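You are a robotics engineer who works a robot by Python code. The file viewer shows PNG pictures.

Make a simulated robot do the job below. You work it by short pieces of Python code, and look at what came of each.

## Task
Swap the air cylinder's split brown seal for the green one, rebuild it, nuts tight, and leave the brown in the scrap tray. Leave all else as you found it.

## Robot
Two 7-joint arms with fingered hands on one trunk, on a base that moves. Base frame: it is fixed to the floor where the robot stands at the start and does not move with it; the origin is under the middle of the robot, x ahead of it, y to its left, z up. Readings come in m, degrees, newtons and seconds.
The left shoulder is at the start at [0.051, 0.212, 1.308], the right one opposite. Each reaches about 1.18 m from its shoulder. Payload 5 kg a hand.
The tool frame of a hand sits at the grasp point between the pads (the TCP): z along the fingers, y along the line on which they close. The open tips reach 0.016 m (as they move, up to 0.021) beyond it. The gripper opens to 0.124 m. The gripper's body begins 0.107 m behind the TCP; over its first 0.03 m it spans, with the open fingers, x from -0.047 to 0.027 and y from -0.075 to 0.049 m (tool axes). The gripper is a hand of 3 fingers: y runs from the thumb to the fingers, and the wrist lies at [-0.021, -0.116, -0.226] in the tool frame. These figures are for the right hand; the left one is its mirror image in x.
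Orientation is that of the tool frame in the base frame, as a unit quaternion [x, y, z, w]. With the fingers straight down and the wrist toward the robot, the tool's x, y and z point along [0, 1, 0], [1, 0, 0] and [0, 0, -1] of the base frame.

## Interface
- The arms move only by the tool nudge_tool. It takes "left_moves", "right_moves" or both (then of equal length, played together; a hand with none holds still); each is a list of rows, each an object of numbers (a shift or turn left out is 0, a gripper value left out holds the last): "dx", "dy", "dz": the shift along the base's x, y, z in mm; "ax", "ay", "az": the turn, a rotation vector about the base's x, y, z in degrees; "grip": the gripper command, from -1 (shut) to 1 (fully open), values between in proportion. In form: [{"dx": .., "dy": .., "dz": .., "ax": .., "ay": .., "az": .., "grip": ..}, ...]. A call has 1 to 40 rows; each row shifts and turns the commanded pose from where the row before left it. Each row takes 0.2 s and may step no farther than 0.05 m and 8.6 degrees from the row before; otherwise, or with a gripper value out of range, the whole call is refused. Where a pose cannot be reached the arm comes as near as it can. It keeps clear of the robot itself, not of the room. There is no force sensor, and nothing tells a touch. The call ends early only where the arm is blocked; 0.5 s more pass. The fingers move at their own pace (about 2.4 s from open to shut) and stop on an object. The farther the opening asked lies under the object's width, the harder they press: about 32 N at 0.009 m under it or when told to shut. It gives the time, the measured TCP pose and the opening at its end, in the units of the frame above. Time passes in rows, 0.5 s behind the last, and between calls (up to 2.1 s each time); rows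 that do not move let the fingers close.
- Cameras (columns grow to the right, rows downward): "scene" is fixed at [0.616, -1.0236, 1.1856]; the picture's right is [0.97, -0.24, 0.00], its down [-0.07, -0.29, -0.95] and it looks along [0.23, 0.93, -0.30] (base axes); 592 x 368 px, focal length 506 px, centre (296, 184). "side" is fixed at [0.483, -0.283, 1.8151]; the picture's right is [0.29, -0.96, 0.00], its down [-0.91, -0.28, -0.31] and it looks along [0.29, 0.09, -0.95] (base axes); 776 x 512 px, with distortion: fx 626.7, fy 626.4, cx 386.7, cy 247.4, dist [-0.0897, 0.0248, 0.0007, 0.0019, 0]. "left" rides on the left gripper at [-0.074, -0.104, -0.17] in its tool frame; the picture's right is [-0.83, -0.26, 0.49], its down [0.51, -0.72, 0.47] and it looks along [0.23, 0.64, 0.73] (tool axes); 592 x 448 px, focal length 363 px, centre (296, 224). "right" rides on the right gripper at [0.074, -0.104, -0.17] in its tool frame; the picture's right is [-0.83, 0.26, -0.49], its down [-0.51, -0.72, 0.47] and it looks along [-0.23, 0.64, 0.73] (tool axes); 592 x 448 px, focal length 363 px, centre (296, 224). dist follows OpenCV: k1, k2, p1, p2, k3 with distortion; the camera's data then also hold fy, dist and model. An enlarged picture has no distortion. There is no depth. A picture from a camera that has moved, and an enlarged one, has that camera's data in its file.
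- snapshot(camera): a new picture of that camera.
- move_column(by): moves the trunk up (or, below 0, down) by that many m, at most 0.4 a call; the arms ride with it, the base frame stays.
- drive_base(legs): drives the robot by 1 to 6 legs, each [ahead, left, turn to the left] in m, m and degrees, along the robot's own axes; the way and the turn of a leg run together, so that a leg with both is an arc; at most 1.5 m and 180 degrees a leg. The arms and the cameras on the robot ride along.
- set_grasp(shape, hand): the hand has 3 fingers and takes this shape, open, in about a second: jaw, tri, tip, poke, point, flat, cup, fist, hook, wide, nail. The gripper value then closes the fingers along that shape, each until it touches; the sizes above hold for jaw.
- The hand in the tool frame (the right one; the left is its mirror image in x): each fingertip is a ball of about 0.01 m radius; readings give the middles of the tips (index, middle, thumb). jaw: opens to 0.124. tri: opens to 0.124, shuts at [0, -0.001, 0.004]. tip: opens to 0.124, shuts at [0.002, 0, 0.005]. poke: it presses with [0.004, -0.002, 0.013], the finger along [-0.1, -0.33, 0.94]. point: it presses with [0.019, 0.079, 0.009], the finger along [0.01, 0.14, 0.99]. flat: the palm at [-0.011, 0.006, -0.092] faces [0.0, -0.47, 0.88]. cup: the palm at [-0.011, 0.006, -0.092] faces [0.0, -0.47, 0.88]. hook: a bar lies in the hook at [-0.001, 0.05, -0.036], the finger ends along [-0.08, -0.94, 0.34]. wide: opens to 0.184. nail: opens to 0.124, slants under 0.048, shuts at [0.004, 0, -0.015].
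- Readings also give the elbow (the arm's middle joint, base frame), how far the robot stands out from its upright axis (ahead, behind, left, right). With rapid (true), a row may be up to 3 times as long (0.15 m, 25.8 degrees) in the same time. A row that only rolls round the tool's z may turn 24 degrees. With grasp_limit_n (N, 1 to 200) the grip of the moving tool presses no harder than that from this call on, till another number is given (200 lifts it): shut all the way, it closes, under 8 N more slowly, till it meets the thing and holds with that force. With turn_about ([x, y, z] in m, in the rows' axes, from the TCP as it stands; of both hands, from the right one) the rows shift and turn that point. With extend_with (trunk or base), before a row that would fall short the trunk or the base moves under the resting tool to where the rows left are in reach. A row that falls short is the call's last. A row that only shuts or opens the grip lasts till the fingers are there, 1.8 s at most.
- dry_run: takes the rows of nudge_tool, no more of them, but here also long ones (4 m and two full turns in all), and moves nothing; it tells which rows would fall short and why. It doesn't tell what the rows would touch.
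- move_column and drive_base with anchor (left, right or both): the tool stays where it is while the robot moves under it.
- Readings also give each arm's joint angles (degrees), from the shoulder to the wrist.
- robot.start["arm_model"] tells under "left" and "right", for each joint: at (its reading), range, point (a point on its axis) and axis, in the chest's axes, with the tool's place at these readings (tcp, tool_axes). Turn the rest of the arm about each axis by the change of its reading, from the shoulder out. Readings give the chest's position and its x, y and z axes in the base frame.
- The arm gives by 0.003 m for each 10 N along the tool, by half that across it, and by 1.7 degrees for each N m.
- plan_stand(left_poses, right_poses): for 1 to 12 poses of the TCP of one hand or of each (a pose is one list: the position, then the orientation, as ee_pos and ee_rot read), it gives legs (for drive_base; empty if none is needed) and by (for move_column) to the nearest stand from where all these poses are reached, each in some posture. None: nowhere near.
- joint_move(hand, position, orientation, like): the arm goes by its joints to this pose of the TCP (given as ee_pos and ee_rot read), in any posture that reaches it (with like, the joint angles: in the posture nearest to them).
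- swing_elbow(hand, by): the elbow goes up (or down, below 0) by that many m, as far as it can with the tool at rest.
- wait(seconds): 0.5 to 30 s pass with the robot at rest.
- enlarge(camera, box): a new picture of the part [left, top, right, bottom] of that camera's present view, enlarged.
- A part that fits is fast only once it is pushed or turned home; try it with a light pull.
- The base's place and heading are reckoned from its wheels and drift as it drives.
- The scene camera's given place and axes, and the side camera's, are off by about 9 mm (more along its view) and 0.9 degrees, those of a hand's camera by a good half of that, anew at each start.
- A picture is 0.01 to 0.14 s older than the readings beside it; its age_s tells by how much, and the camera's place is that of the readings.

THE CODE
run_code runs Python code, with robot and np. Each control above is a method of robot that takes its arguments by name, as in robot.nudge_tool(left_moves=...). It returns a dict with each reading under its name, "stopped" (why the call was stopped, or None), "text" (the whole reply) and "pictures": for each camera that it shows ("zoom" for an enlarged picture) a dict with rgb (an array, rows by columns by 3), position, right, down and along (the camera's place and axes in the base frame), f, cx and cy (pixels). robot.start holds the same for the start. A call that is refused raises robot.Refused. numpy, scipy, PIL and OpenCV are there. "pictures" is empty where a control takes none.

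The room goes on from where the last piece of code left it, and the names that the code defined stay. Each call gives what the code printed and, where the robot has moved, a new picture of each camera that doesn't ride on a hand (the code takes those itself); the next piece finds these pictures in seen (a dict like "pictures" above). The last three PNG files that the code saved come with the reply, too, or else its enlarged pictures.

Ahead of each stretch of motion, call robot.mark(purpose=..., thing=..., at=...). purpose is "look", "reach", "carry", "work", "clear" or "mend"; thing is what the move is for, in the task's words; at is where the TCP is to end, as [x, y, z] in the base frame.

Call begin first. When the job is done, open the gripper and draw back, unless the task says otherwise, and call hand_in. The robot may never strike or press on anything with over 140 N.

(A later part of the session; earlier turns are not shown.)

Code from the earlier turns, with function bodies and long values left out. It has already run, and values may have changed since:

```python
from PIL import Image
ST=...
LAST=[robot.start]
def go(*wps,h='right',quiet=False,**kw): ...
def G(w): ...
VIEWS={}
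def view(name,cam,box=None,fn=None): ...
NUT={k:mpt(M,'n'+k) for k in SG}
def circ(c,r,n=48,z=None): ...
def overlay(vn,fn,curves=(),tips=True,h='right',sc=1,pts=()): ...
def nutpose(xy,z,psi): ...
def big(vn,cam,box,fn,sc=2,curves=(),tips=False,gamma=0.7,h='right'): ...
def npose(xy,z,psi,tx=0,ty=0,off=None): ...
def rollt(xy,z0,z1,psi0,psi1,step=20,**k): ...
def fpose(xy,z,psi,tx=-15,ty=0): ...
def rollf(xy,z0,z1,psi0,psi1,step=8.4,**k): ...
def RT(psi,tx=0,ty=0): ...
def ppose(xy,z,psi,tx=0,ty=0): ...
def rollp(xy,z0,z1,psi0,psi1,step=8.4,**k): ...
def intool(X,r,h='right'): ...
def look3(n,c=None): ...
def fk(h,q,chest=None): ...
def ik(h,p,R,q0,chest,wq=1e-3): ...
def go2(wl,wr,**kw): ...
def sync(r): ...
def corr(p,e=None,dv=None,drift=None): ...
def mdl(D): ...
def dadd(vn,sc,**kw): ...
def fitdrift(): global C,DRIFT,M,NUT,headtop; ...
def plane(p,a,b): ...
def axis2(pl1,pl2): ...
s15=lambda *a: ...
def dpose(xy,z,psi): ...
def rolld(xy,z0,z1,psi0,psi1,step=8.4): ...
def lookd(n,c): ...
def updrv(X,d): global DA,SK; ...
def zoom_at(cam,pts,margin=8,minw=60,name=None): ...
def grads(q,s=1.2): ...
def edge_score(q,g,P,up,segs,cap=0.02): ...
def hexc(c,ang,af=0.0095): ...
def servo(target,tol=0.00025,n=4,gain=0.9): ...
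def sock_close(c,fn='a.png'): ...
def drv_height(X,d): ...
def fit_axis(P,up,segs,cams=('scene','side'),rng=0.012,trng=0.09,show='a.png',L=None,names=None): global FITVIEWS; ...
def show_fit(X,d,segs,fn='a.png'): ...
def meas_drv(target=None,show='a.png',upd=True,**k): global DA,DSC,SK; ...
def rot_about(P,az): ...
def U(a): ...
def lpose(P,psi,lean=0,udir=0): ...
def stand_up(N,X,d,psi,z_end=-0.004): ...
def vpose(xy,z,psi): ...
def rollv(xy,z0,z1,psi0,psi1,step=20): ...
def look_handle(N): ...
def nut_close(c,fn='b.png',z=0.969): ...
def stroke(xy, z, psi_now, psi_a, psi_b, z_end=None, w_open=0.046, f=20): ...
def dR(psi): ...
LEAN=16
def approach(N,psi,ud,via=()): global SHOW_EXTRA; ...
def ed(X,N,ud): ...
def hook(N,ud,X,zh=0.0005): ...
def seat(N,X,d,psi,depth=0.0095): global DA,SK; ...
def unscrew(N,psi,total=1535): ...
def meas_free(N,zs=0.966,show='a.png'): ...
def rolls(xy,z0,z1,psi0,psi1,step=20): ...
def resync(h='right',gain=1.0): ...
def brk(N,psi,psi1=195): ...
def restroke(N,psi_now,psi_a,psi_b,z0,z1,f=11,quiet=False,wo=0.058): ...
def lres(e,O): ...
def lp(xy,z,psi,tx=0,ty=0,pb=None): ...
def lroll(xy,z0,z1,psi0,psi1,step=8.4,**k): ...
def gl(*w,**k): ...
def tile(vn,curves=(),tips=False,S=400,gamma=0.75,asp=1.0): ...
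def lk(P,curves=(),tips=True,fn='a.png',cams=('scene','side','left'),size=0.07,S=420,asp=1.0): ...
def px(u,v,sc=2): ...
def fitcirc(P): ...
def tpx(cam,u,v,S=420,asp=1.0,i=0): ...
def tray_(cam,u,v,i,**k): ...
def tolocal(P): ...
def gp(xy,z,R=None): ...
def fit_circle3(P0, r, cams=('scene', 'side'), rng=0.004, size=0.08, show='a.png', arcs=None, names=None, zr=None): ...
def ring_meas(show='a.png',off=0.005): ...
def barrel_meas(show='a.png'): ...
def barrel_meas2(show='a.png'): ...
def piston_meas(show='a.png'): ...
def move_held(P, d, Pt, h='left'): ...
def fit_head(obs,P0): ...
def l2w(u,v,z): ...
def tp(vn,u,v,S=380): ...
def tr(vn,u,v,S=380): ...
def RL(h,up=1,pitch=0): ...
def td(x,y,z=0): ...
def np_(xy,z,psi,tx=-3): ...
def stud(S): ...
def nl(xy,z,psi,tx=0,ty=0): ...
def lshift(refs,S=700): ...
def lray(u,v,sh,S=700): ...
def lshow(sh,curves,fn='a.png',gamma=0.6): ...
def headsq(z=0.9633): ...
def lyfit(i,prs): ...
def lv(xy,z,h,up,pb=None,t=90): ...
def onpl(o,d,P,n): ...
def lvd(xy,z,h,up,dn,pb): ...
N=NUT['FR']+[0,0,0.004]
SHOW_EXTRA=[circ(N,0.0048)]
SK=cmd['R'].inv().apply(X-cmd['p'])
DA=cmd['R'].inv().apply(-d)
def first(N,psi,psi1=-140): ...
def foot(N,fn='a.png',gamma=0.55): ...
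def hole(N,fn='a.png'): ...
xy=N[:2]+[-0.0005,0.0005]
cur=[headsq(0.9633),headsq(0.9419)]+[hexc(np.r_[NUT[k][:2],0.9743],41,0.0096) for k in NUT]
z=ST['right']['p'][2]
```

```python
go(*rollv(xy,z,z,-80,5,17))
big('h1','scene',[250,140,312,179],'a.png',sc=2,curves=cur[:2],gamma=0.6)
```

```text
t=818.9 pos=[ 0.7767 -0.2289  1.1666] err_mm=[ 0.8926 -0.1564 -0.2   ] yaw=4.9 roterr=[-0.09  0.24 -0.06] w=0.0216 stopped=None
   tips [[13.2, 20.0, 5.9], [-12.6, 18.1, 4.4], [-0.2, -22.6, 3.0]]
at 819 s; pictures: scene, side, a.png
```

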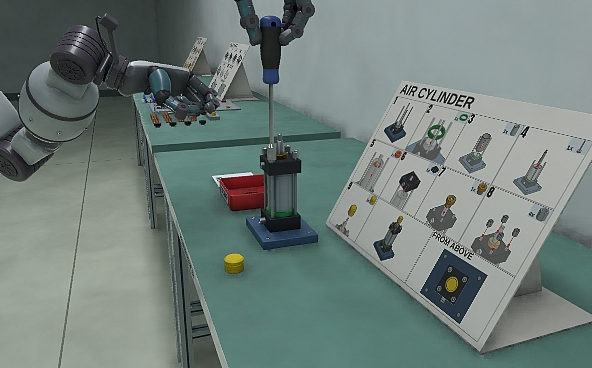

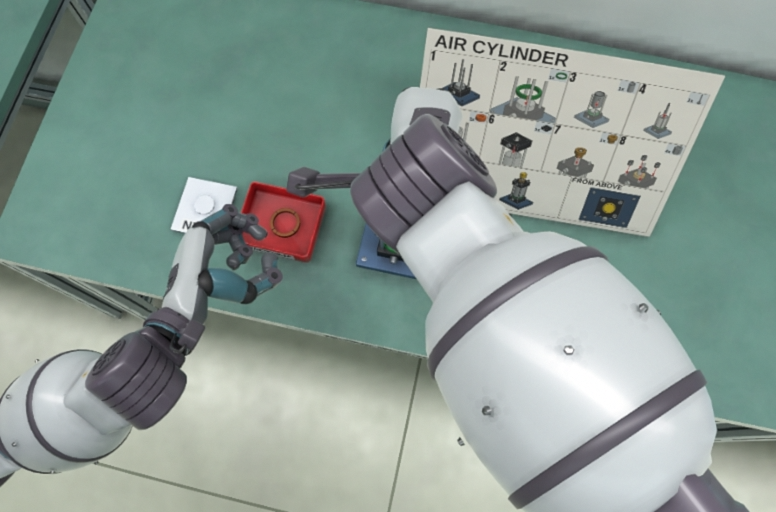

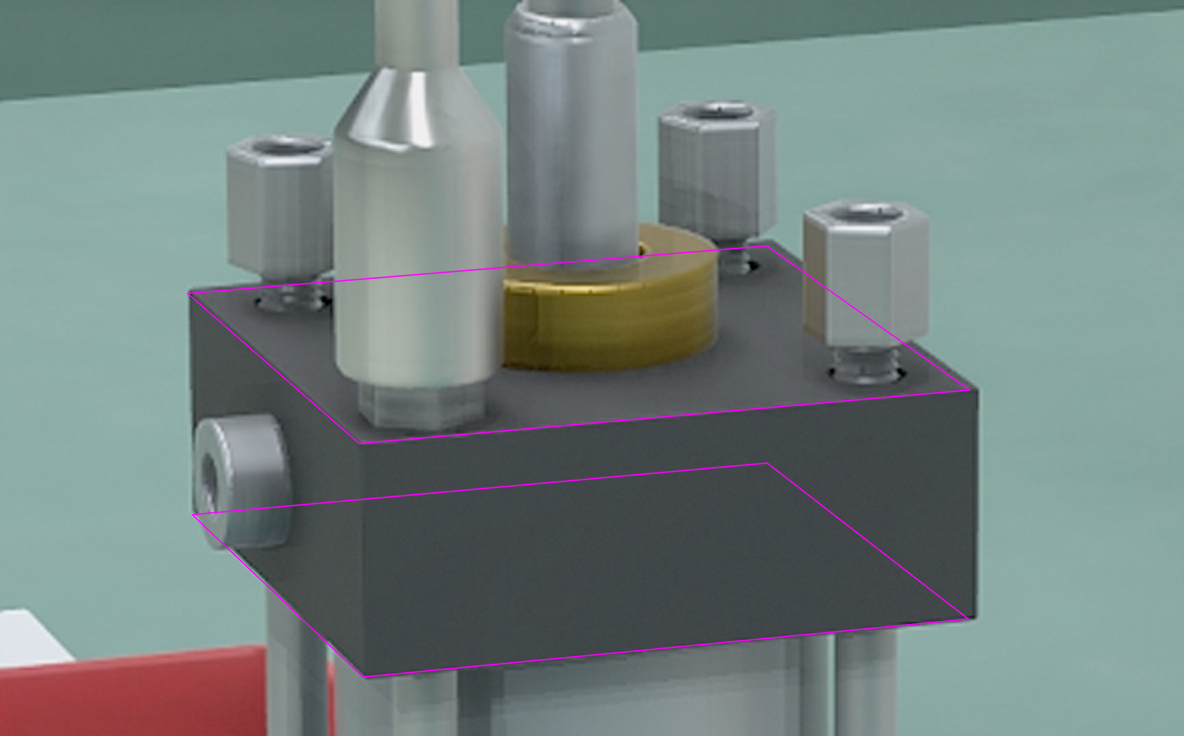

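```python
def set_on(N,zm):
    global SK,DA
    cmd=ST['right']; P=np.r_[N[:2],zm]; SK=cmd['R'].inv().apply(P-cmd['p']); DA=np.array([0,0,1.0])
def approach2(N,psi,ud,via=()):
    global SHOW_EXTRA
    SHOW_EXTRA=[circ(N,0.0048)]
    go(*via,dict(**lpose(N+U(ud)*0.004+[0,0,0.013],psi,LEAN,ud),w=8.4),dict(**lpose(N+U(ud)*0.004+[0,0,0.005],psi,LEAN,ud),n=2),dict(n=1),grasp_limit_n=11)
    X,d=meas_drv(N); print('e,delta,z',np.round(ed(X,N,ud),2)); return X,d
set_on(N,0.9674); print(SK)
robot.mark(purpose='carry',thing='nut driver',at=[float(NUT['BL'][0]),float(NUT['BL'][1])-0.055,1.175])
go(dict(d=[0,0,0.012],g=-1,n=2),grasp_limit_n=11,quiet=True)
N0_=N; N=NUT['BL']+[0,0,0.004]; psi=145; ud=267
X,d=approach2(N,psi,ud,via=[dpose(N0_[:2],1.02,35),dpose([0.805,-0.20],1.024,95),lpose(N+U(ud)*0.002+[0,0,0.036],130,8,ud)])
```

```text
[-0.0008  0.002   0.1994]
t=824.6 pos=[ 0.8149 -0.2432  1.1729] err_mm=[ 1.0188  1.4551 -1.565 ] yaw=145.7 roterr=[-0.18 -0.09 -0.33] w=0.0218 stopped=None
   tips [[11.7, 21.3, 5.0], [-11.6, 19.7, 5.1], [0.2, -23.6, 3.6]]
socket [ 0.8154 -0.192   0.9811] lean [  0.48 -14.92] score [5.31, 4.55] off mm [-0.42 -7.99  2.81]
e,delta,z [8.   0.   2.81]
at 825 s; pictures: scene, side, a.png
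```

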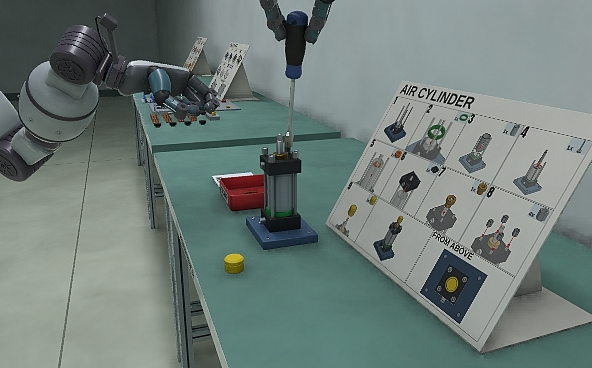

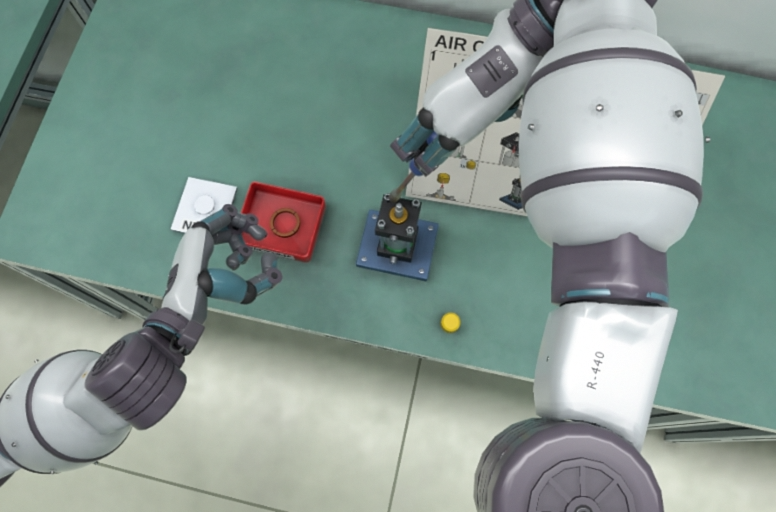

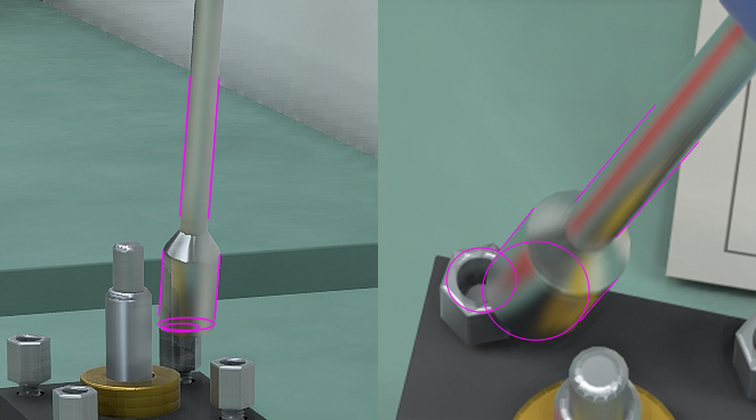

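```python
robot.mark(purpose='work',thing='nut',at=[float(N[0]),float(N[1]),1.166])
X,d=hook(N,ud,X)
```

```text
socket [ 0.8148 -0.1898  0.9791] lean [  0.56 -14.6 ] score [5.2, 4.62] off mm [-1.02 -5.82  0.81]
  e,delta,z [ 5.86 -0.72  0.81]
socket [ 0.8157 -0.1871  0.9783] lean [  0.3  -13.38] score [5.28, 4.51] off mm [-0.16 -3.07  0.07]
  e,delta,z [3.07 0.   0.07]
socket [ 0.8157 -0.187   0.9783] lean [  0.38 -13.06] score [5.2, 4.46] off mm [-0.19 -2.96  0.  ]
  e,delta,z [ 2.97 -0.04  0.  ]
socket [ 0.8157 -0.187   0.9784] lean [  0.27 -13.03] score [5.24, 4.47] off mm [-0.19 -2.93  0.11]
  e,delta,z [ 2.94 -0.03  0.11]
socket [ 0.8156 -0.1871  0.9784] lean [  0.33 -12.83] score [5.28, 4.43] off mm [-0.23 -3.04  0.09]
  e,delta,z [ 3.05 -0.07  0.09]
at 828 s; pictures: scene, side, a.png
```

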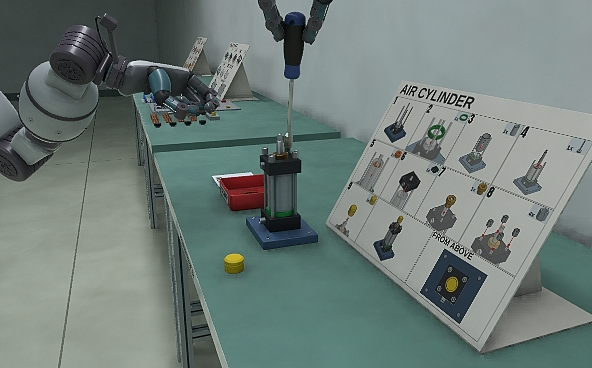

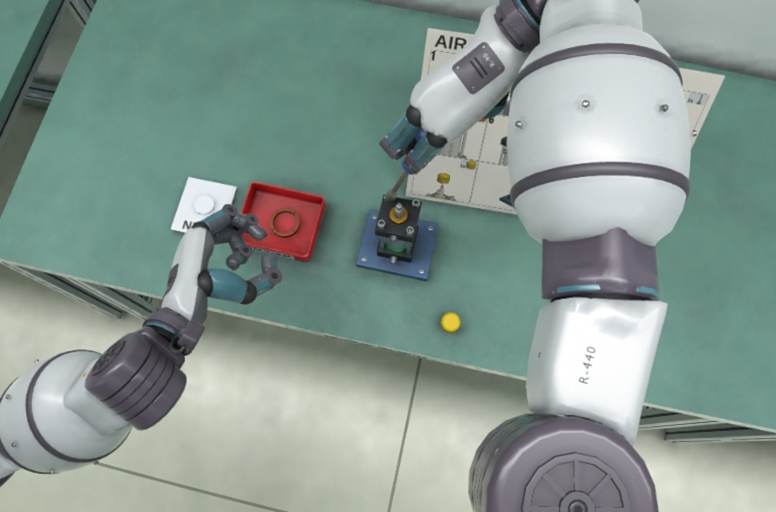

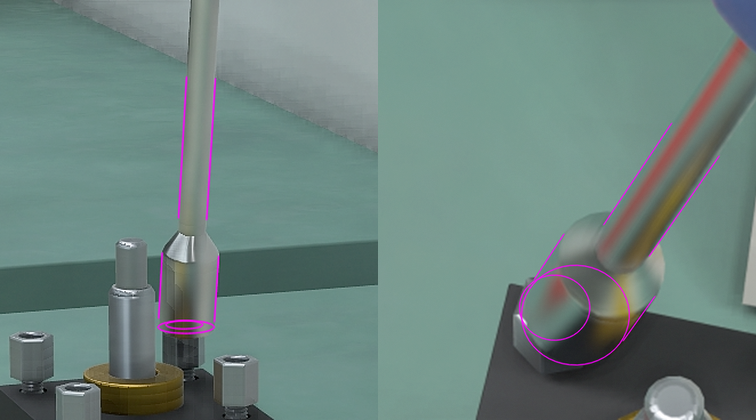

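```python
print(LAST[0]['right_ee_pos'],(np.array(LAST[0]['right_ee_pos'])-ST['right']['p'])*1000)
go(dict(d=[0,0,0.0006]))
X,d=meas_drv(N,upd=False); print(np.round(ed(X,N,ud),2))
```

```text
[0.8178, -0.231, 1.1724] [ 2.4742 -0.2538 -1.438 ]
t=828.4 pos=[ 0.8178 -0.231   1.1724] err_mm=[ 2.4742 -0.2538 -2.038 ] yaw=146.0 roterr=[-0.34 -0.09  0.03] w=0.0222 stopped=None
   tips [[12.7, 20.2, 5.5], [-11.6, 19.7, 5.1], [0.2, -23.6, 3.6]]
socket [ 0.8157 -0.187   0.9784] lean [  0.38 -12.61] score [5.28, 4.34] off mm [-0.18 -2.96  0.09]
[ 2.97 -0.03  0.09]
at 828 s; pictures: scene, side, a.png
```

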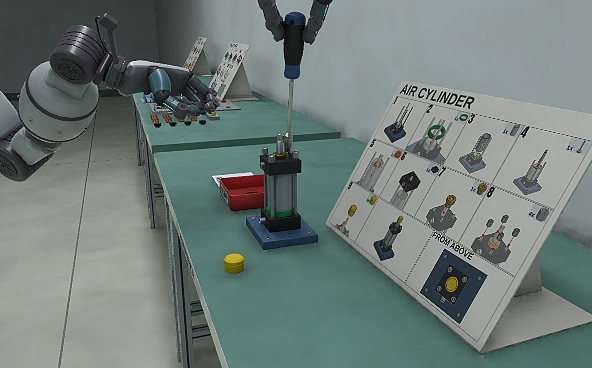

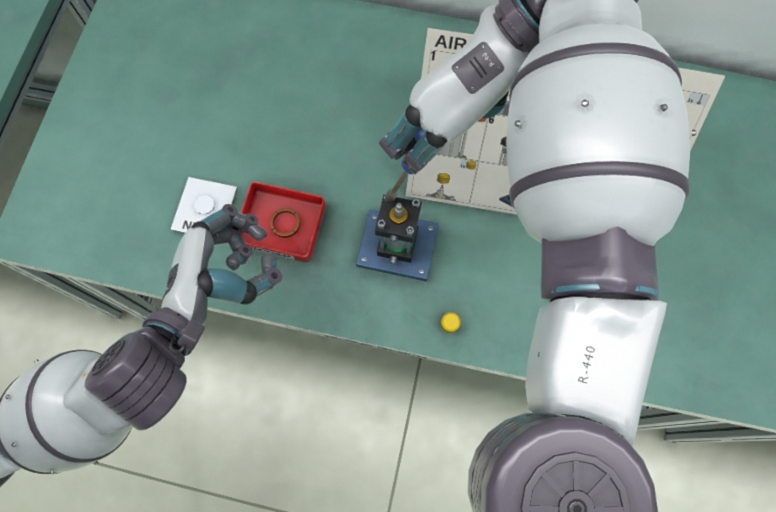

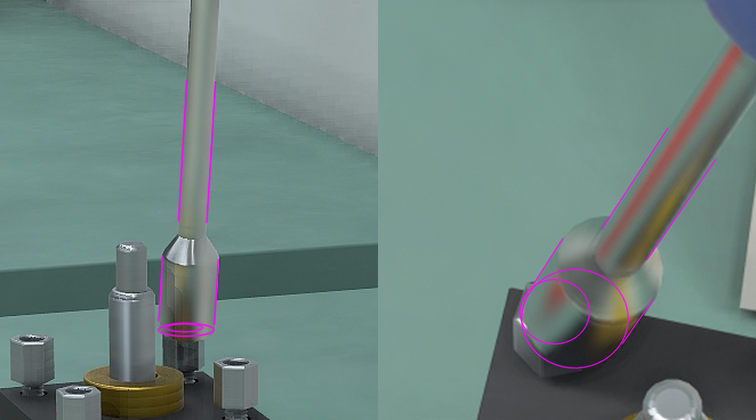

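```python
def close3(N,fn='a.png',size=0.04):
    ts=[]
    for cam,pos,f,W,H in(('scene',[0.616,-1.0236,1.1856],506,592,368),('side',[0.483,-0.283,1.815],627,776,512),('right',ST['right']['p']+ST['right']['R'].apply([0.074,-0.104,-0.17]),363,592,448)):
        ts.append(tile(zoom_at(cam,[N],margin=1,minw=size*f/np.linalg.norm(N-pos)*W/H,name='k_'+cam),[],False,520,gamma=0.6))
    Image.fromarray(np.hstack(ts)).save(fn)
close3(N)
```

```text
at 828 s; pictures: a.png
```

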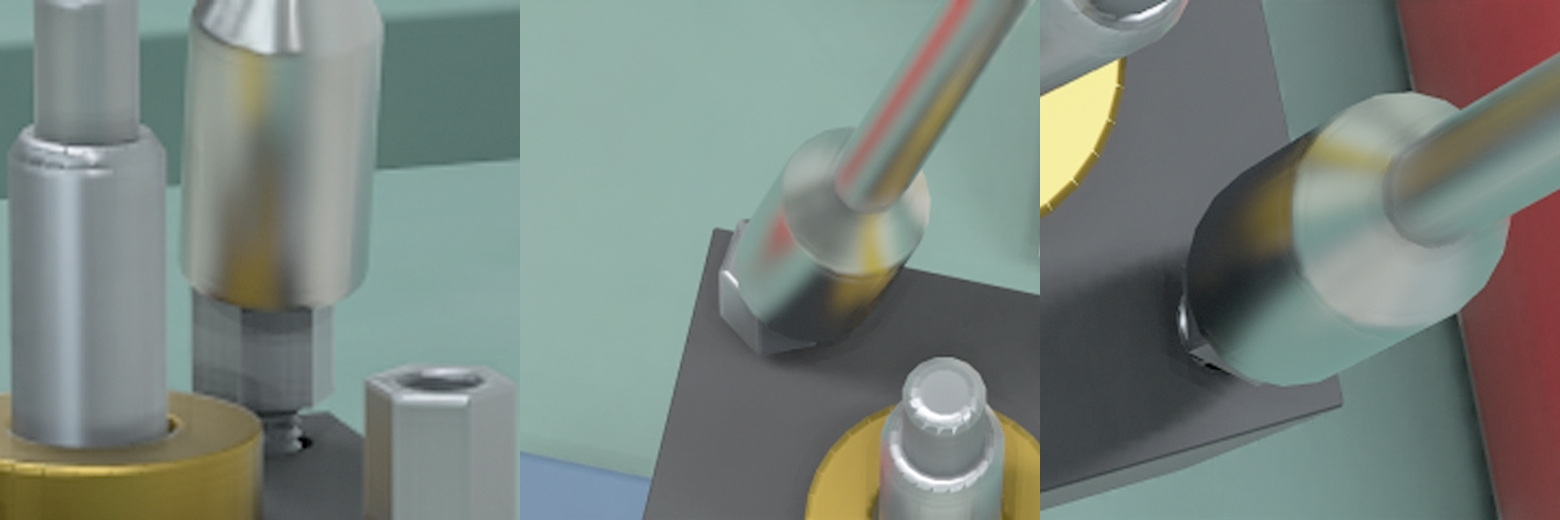

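```python
go(dict(d=[0,0,0.0008]-U(ud)*0.0008),dict(d=-U(ud)*0.0012))
X,d=meas_drv(N,upd=False); print(np.round(ed(X,N,ud),2))
```

```text
t=829.1 pos=[ 0.8183 -0.229   1.173 ] err_mm=[ 2.8695 -0.251  -2.238 ] yaw=146.0 roterr=[-0.34 -0.09  0.03] w=0.0222 stopped=None
   tips [[12.7, 20.2, 5.5], [-11.6, 19.7, 5.1], [0.2, -23.6, 3.6]]
socket [ 0.8155 -0.1838  0.9795] lean [  0.6  -13.12] score [5.19, 4.54] off mm [-0.39  0.24  1.22]
[-0.22 -0.41  1.22]
at 829 s; pictures: scene, side, a.png
```

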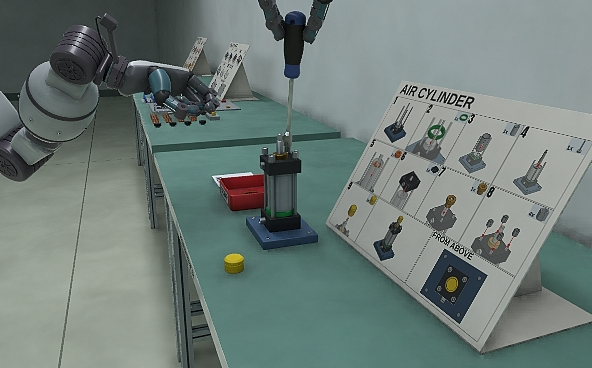

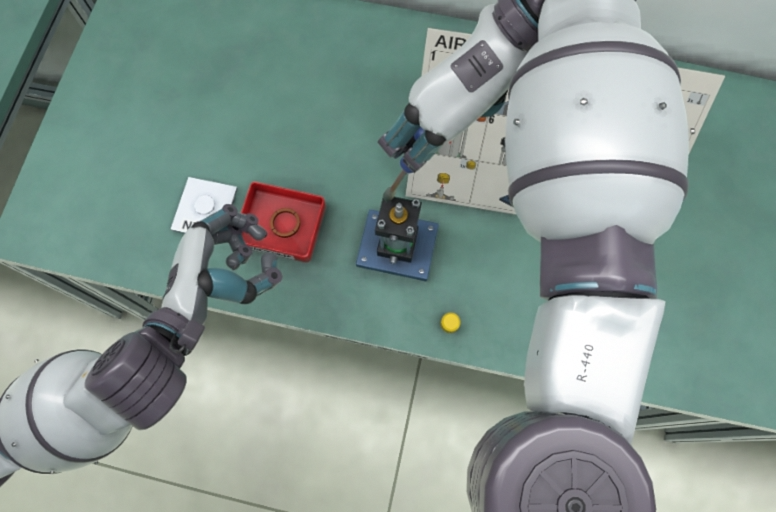

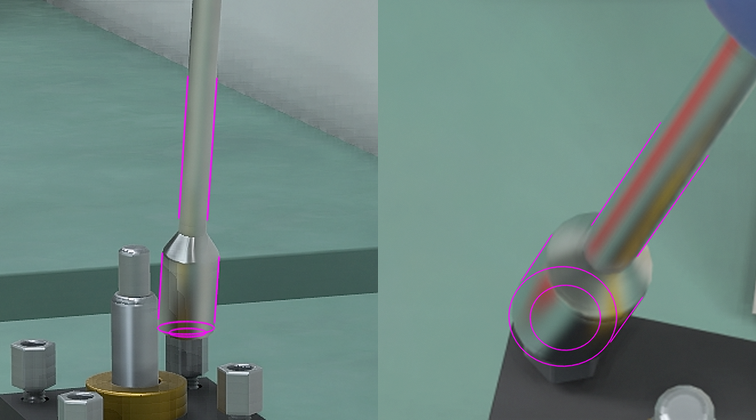

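```python
go(dict(d=[0,0,-0.0026]+U(ud)*0.0002+U(ud+90)*0.0003,n=2),quiet=True)
X,d=meas_drv(N,upd=False); print(np.round(ed(X,N,ud),2))
if abs(ed(X,N,ud)[0])<1.0 and X[2]<N[2]+0.0006:
    X,d,psi=seat(N,X,d,psi,depth=0.0075); print(psi)
foot(N,'b.png')
```

```text
socket [ 0.8155 -0.1839  0.978 ] lean [  0.61 -12.67] score [5.23, 4.54] off mm [-0.31  0.16 -0.3 ]
[-0.15 -0.31 -0.3 ]
socket [ 0.8158 -0.1837  0.9722] lean [-0.34 -0.46] score [5.38, 4.35] off mm [-0.01  0.31 -6.1 ]
socket [ 0.816  -0.1837  0.9704] lean [-0.09 -0.39] score [5.3, 4.39] off mm [ 0.14  0.36 -7.9 ]
145
at 833 s; pictures: scene, side, a.png, b.png
```

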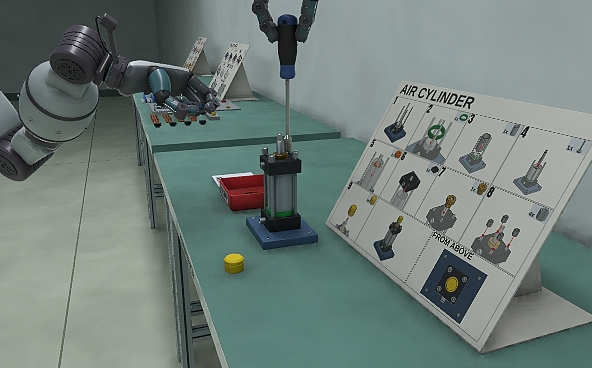

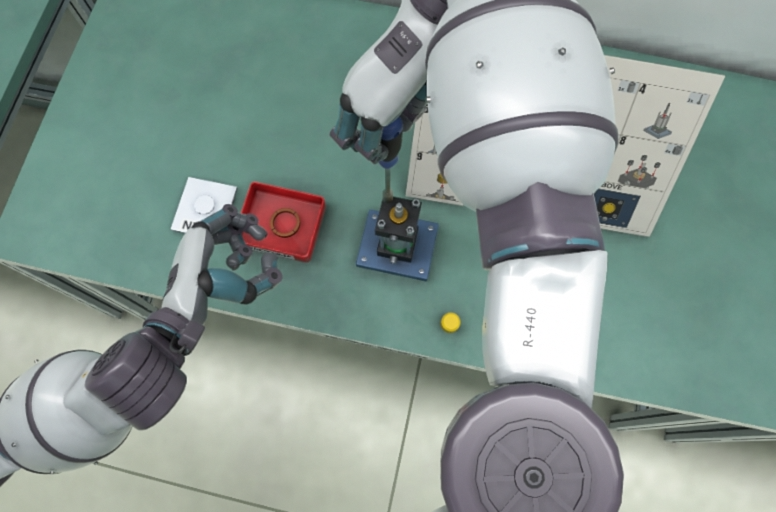

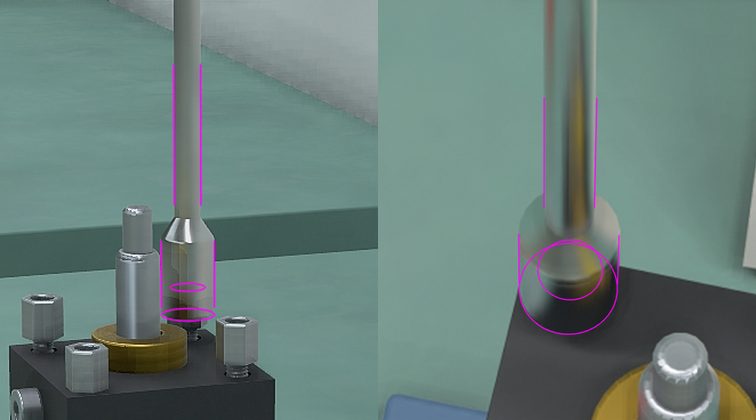

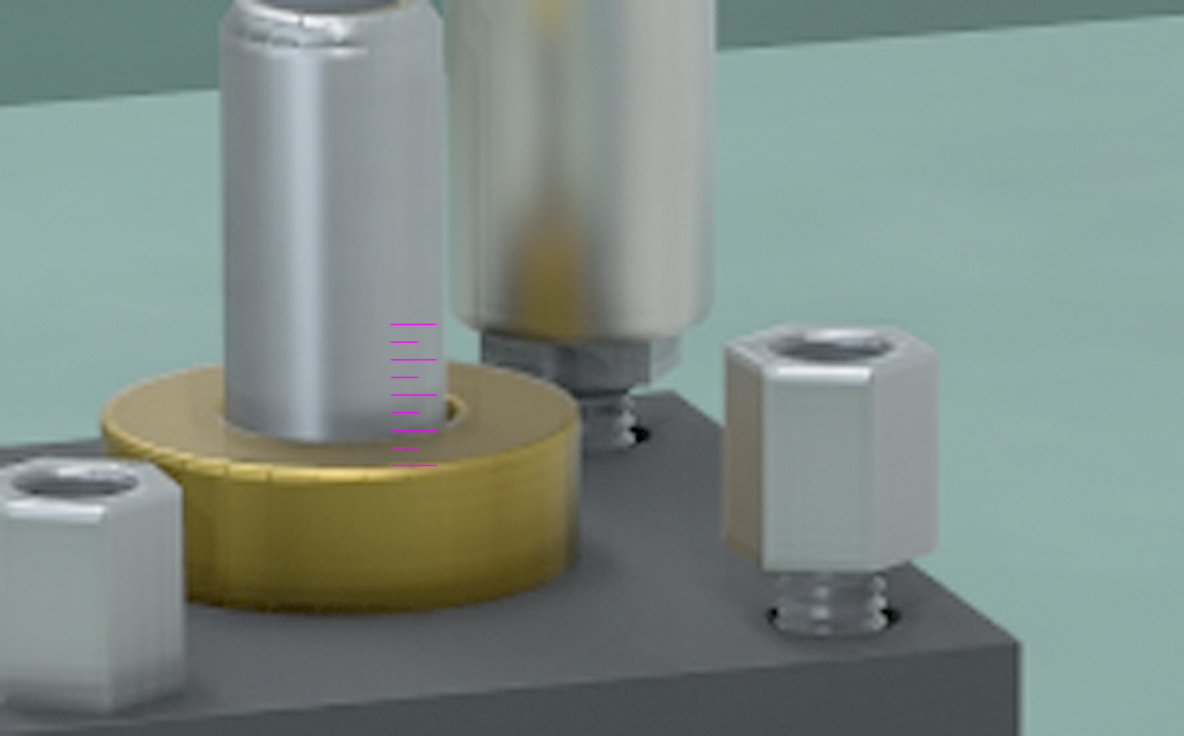

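```python
def first(N,psi,psi1=-140):
    xy=N[:2]+[-0.0005,0.0005]; z=ST['right']['p'][2]
    return go(vpose(xy,z,psi-3),*rollv(xy,z,z,psi-3,psi-45,14),*rollv(xy,z,z,psi-45,psi1,22),grasp_limit_n=11)
first(N,psi); foot(N,'b.png'); look_handle(N)
```

```text
t=837.6 pos=[ 0.819  -0.1836  1.1678] err_mm=[ 2.3129 -0.8034 -2.7861] yaw=-140.1 roterr=[ 0.36 -0.04 -0.05] w=0.0239 stopped=None
   tips [[12.7, 20.2, 5.5], [-13.0, 19.9, 4.8], [0.3, -24.6, 3.3]]
at 838 s; pictures: scene, side, b.png, a.png
```

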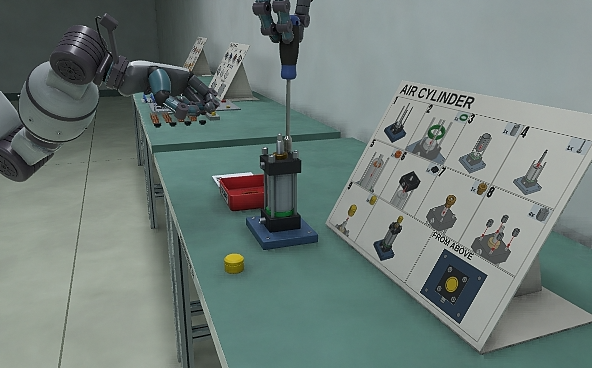

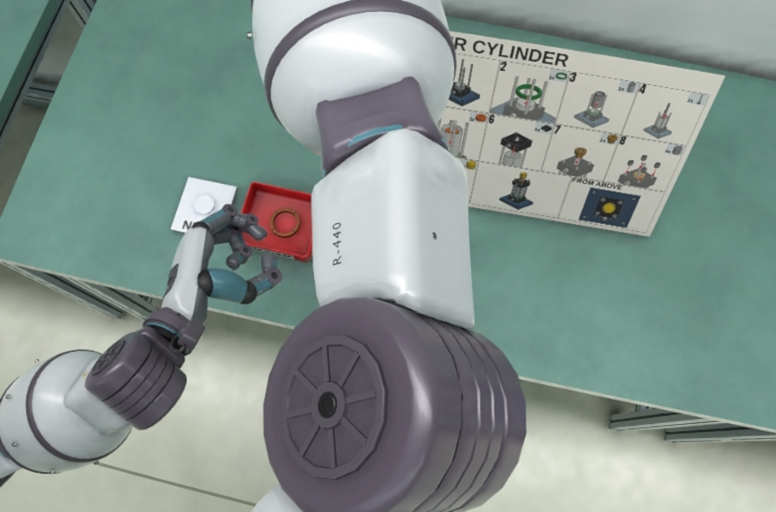

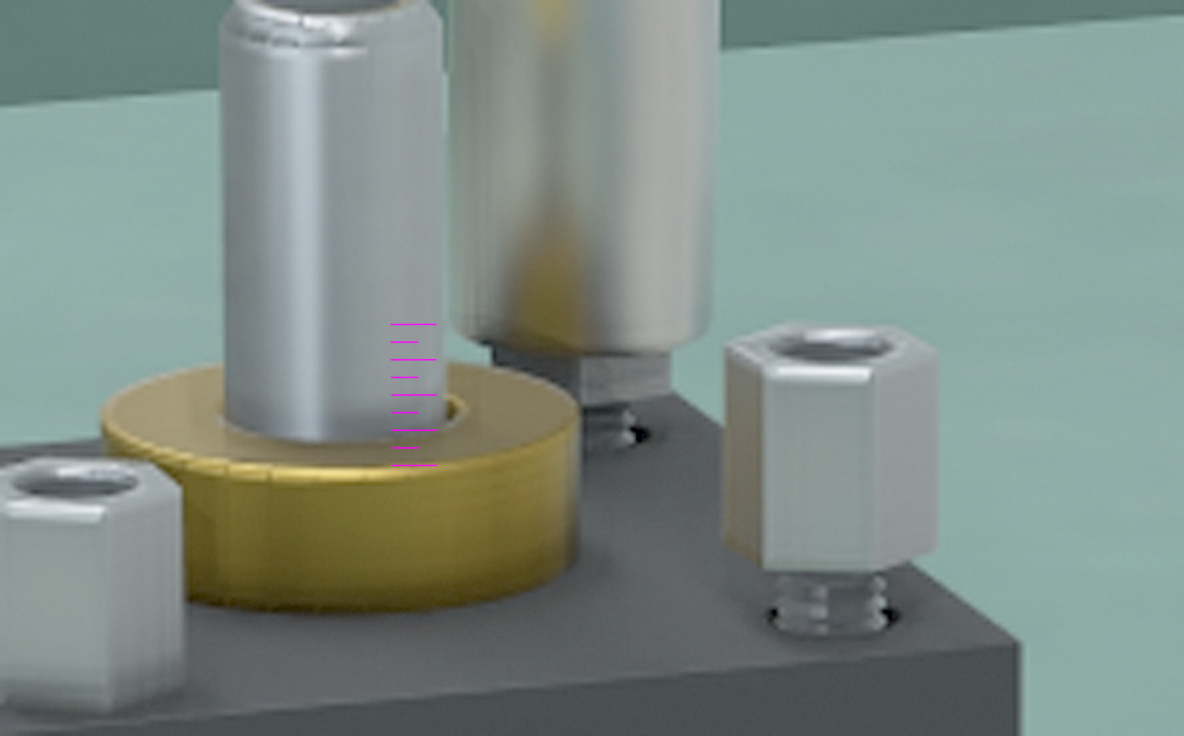

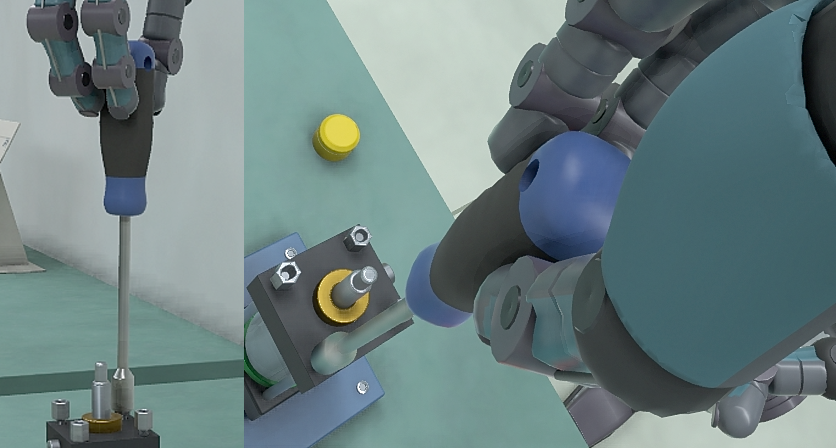

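```python
def strokes(N,h0,n,a=130,b=-140,now=-140):
    ims=[]
    for i in range(n):
        restroke(N,now,a,b,1.1618+h0,1.1618+h0-0.0006); h0-=0.00075; now=b
        view('hh','right',[230,230,370,370]); ims.append(np.asarray(Image.fromarray((255*(VIEWS['hh']['rgb']/255.)**0.7).astype('uint8')).resize((370,280))))
        Image.fromarray(np.hstack(ims)).save('a.png')
        assert 0.018<LAST[0]['right_grip_width']<0.03
    return h0
go(dict(d=[0,0,-0.005]),quiet=True)
hh_=strokes(N,0.0032,4); foot(N,'b.png')
```

```text
t=847.7 pos=[ 0.8179 -0.1821  1.1626] err_mm=[ 1.2129  0.6966 -1.8   ] yaw=-140.1 roterr=[ 0.31 -0.15 -0.05] w=0.0188 stopped=None
   tips [[12.1, 18.9, 6.9], [-11.8, 14.9, 3.6], [0.1, -24.2, 4.1]]
t=857.3 pos=[ 0.8163 -0.1833  1.1634] err_mm=[-0.3871 -0.5034 -0.25  ] yaw=-139.8 roterr=[ 0.27 -0.51  0.2 ] w=0.0226 stopped=None
   tips [[13.6, 19.6, 5.4], [-12.9, 18.8, 4.7], [0.1, -24.2, 4.1]]
t=866.3 pos=[ 0.8204 -0.183   1.1689] err_mm=[ 3.7129 -0.2034  6.    ] yaw=-139.9 roterr=[ 0.22 -0.61  0.05] w=0.0193 stopped=None
   tips [[11.5, 17.4, 4.3], [-13.0, 14.7, 3.6], [-0.1, -25.7, 3.0]]
t=875.3 pos=[ 0.8165 -0.1823  1.1585] err_mm=[-0.1871  0.4966 -3.65  ] yaw=-139.5 roterr=[ 0.11 -0.3   0.46] w=0.0225 stopped=None
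   tips [[13.1, 23.1, 4.9], [-13.7, 16.7, 3.9], [1.0, -23.8, 4.3]]
at 875 s; pictures: scene, side, a.png, b.png
```

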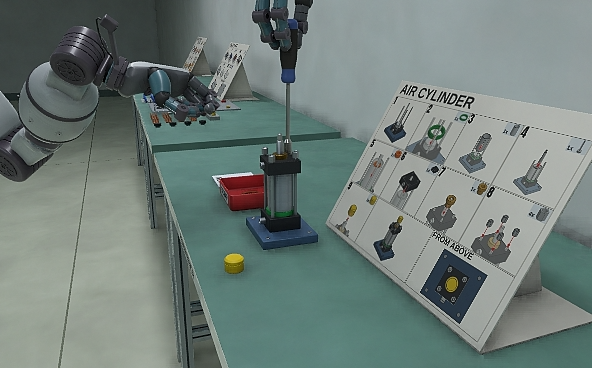

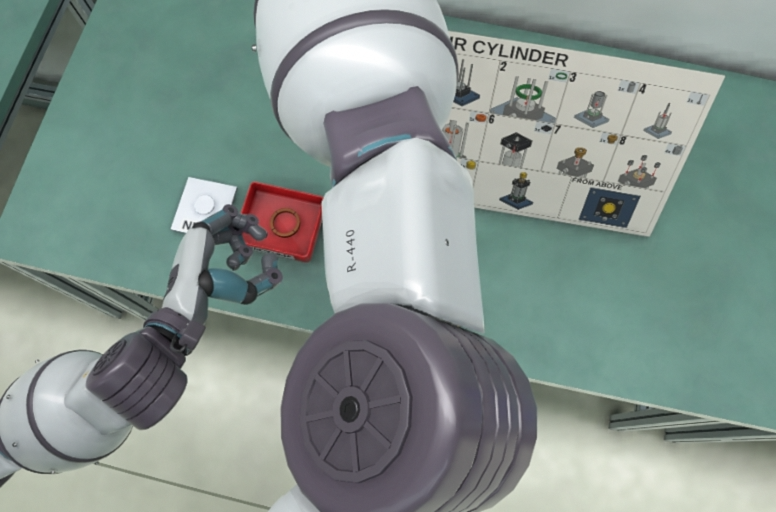

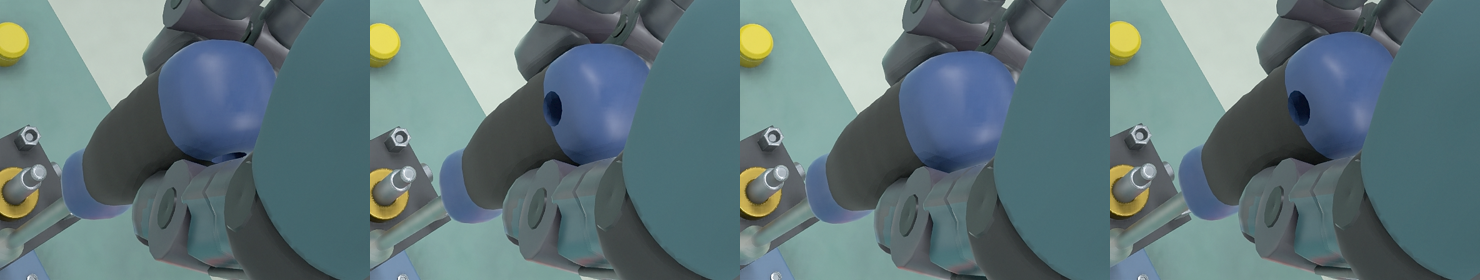

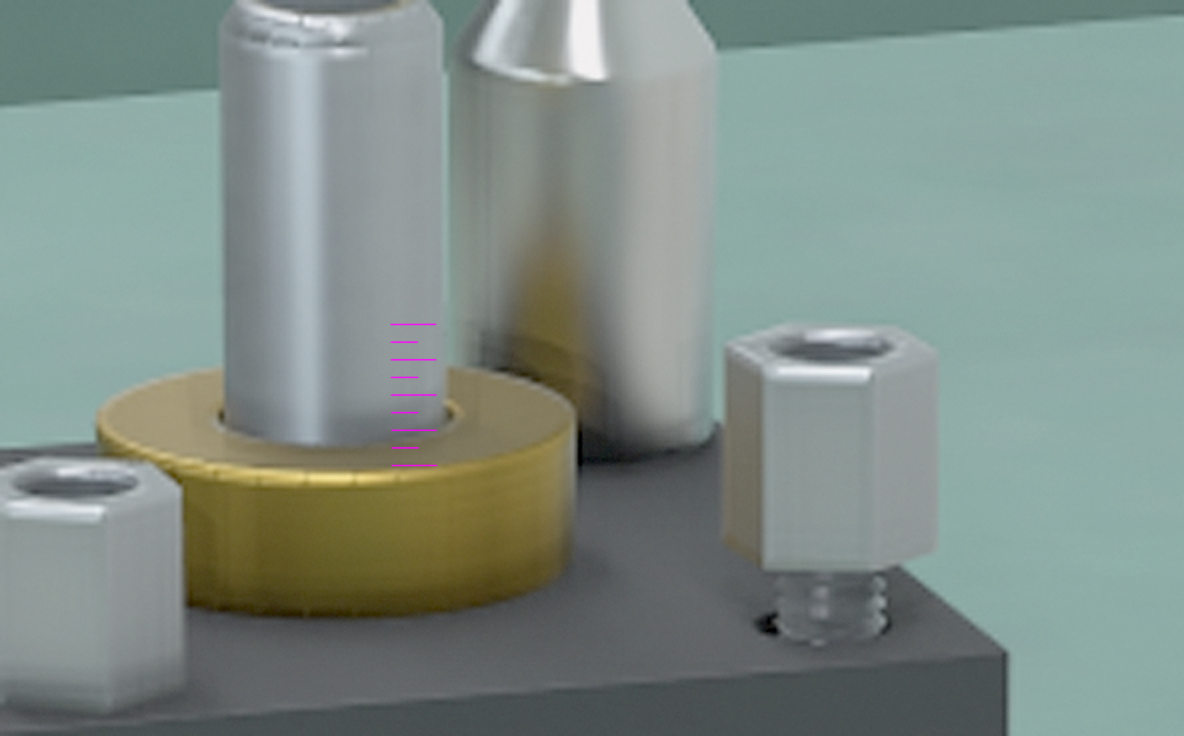

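```python
def grip_full(N,now,a,z=1.1618):
    xy=N[:2]+[-0.0005,0.0005]; resync(gain=0.7)
    go(dict(g=G(0.058)),*rolls(xy,z,z,now,a,23.5),dict(g=-1),dict(n=1),grasp_limit_n=200); return xy
xy=grip_full(N,-140,65); z=1.1618
go(dict(d=[0,0,0.003]),*rollv(xy,z+0.003,z+0.003,65,-10,19))
big('h1','scene',[250,140,312,179],'a.png',sc=2,curves=cur[:2],gamma=0.6); hole(N,'b.png')
```

```text
t=881.8 pos=[ 0.8136 -0.1844  1.1605] err_mm=[-0.8394  0.3636 -1.3   ] yaw=65.0 roterr=[-0.22  0.05  0.04] w=0.0219 stopped=None
   tips [[13.1, 18.9, 4.7], [-12.9, 22.2, 4.8], [0.5, -23.2, 3.2]]
t=883.4 pos=[ 0.814  -0.1802  1.1635] err_mm=[ 0.0799  2.7751 -1.3   ] yaw=-10.1 roterr=[ 0.4  -0.12 -0.14] w=0.0212 stopped=None
   tips [[14.4, 19.3, 5.0], [-12.9, 22.2, 4.8], [-0.6, -23.2, 2.7]]
at 884 s; pictures: scene, side, a.png, b.png
```

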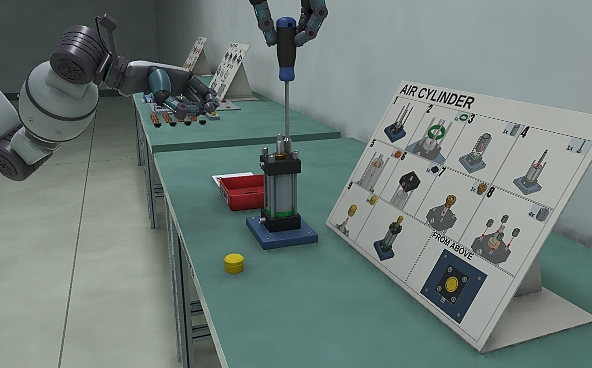

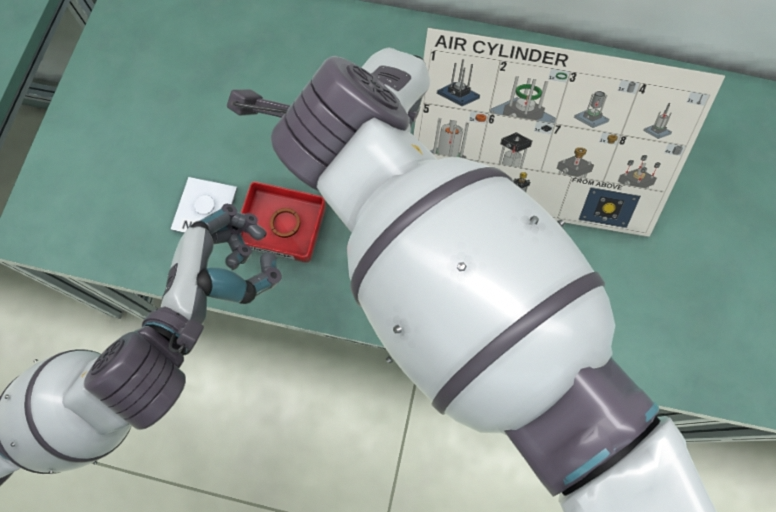

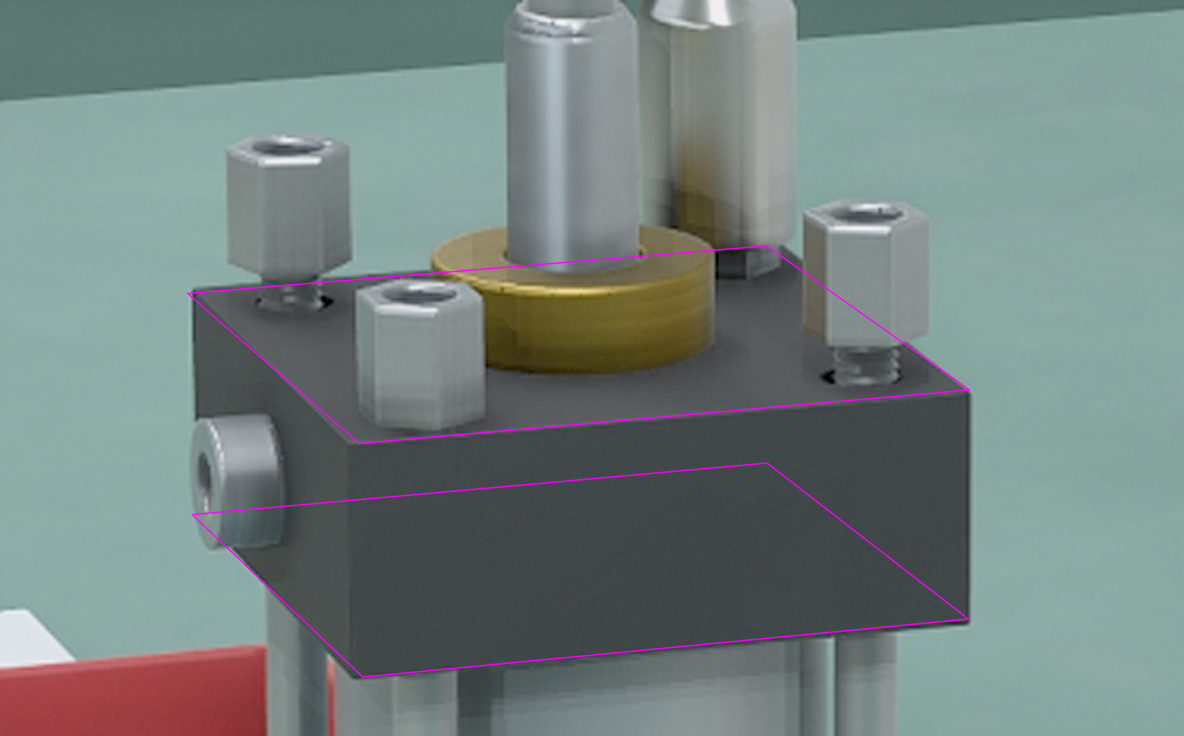

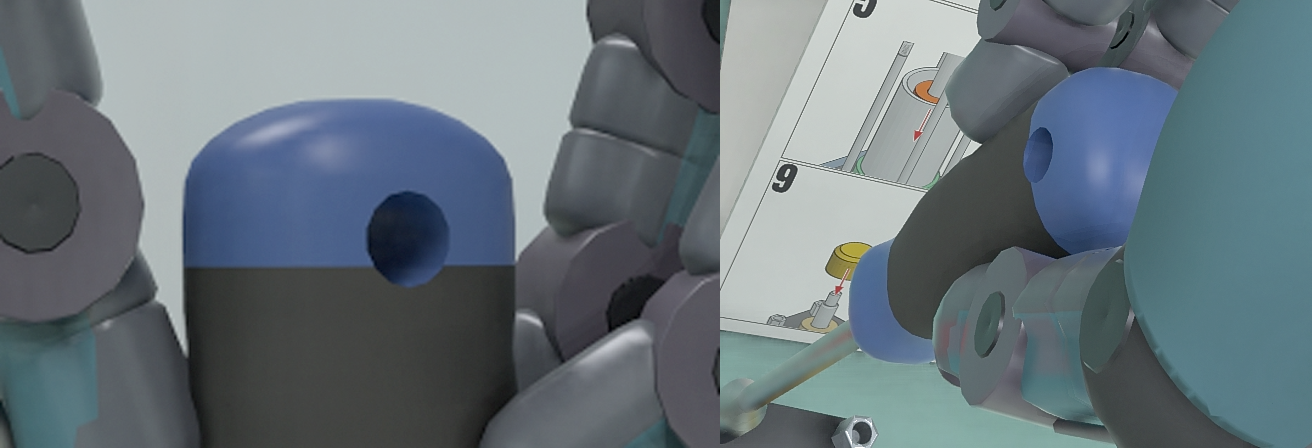

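```python
z=ST['right']['p'][2]
go(*rollv(xy,z,z,-10,-55,11.5))
big('h1','scene',[250,140,312,179],'a.png',sc=2,curves=cur[:2],gamma=0.6); hole(N,'b.png')
```

```text
t=884.9 pos=[ 0.8141 -0.1801  1.1637] err_mm=[-0.6306  2.0302 -1.1   ] yaw=-54.7 roterr=[ 0.36 -0.01  0.28] w=0.0212 stopped=None
   tips [[14.3, 18.3, 5.2], [-13.5, 21.4, 3.8], [-0.6, -23.2, 2.7]]
at 885 s; pictures: scene, side, a.png, b.png
```

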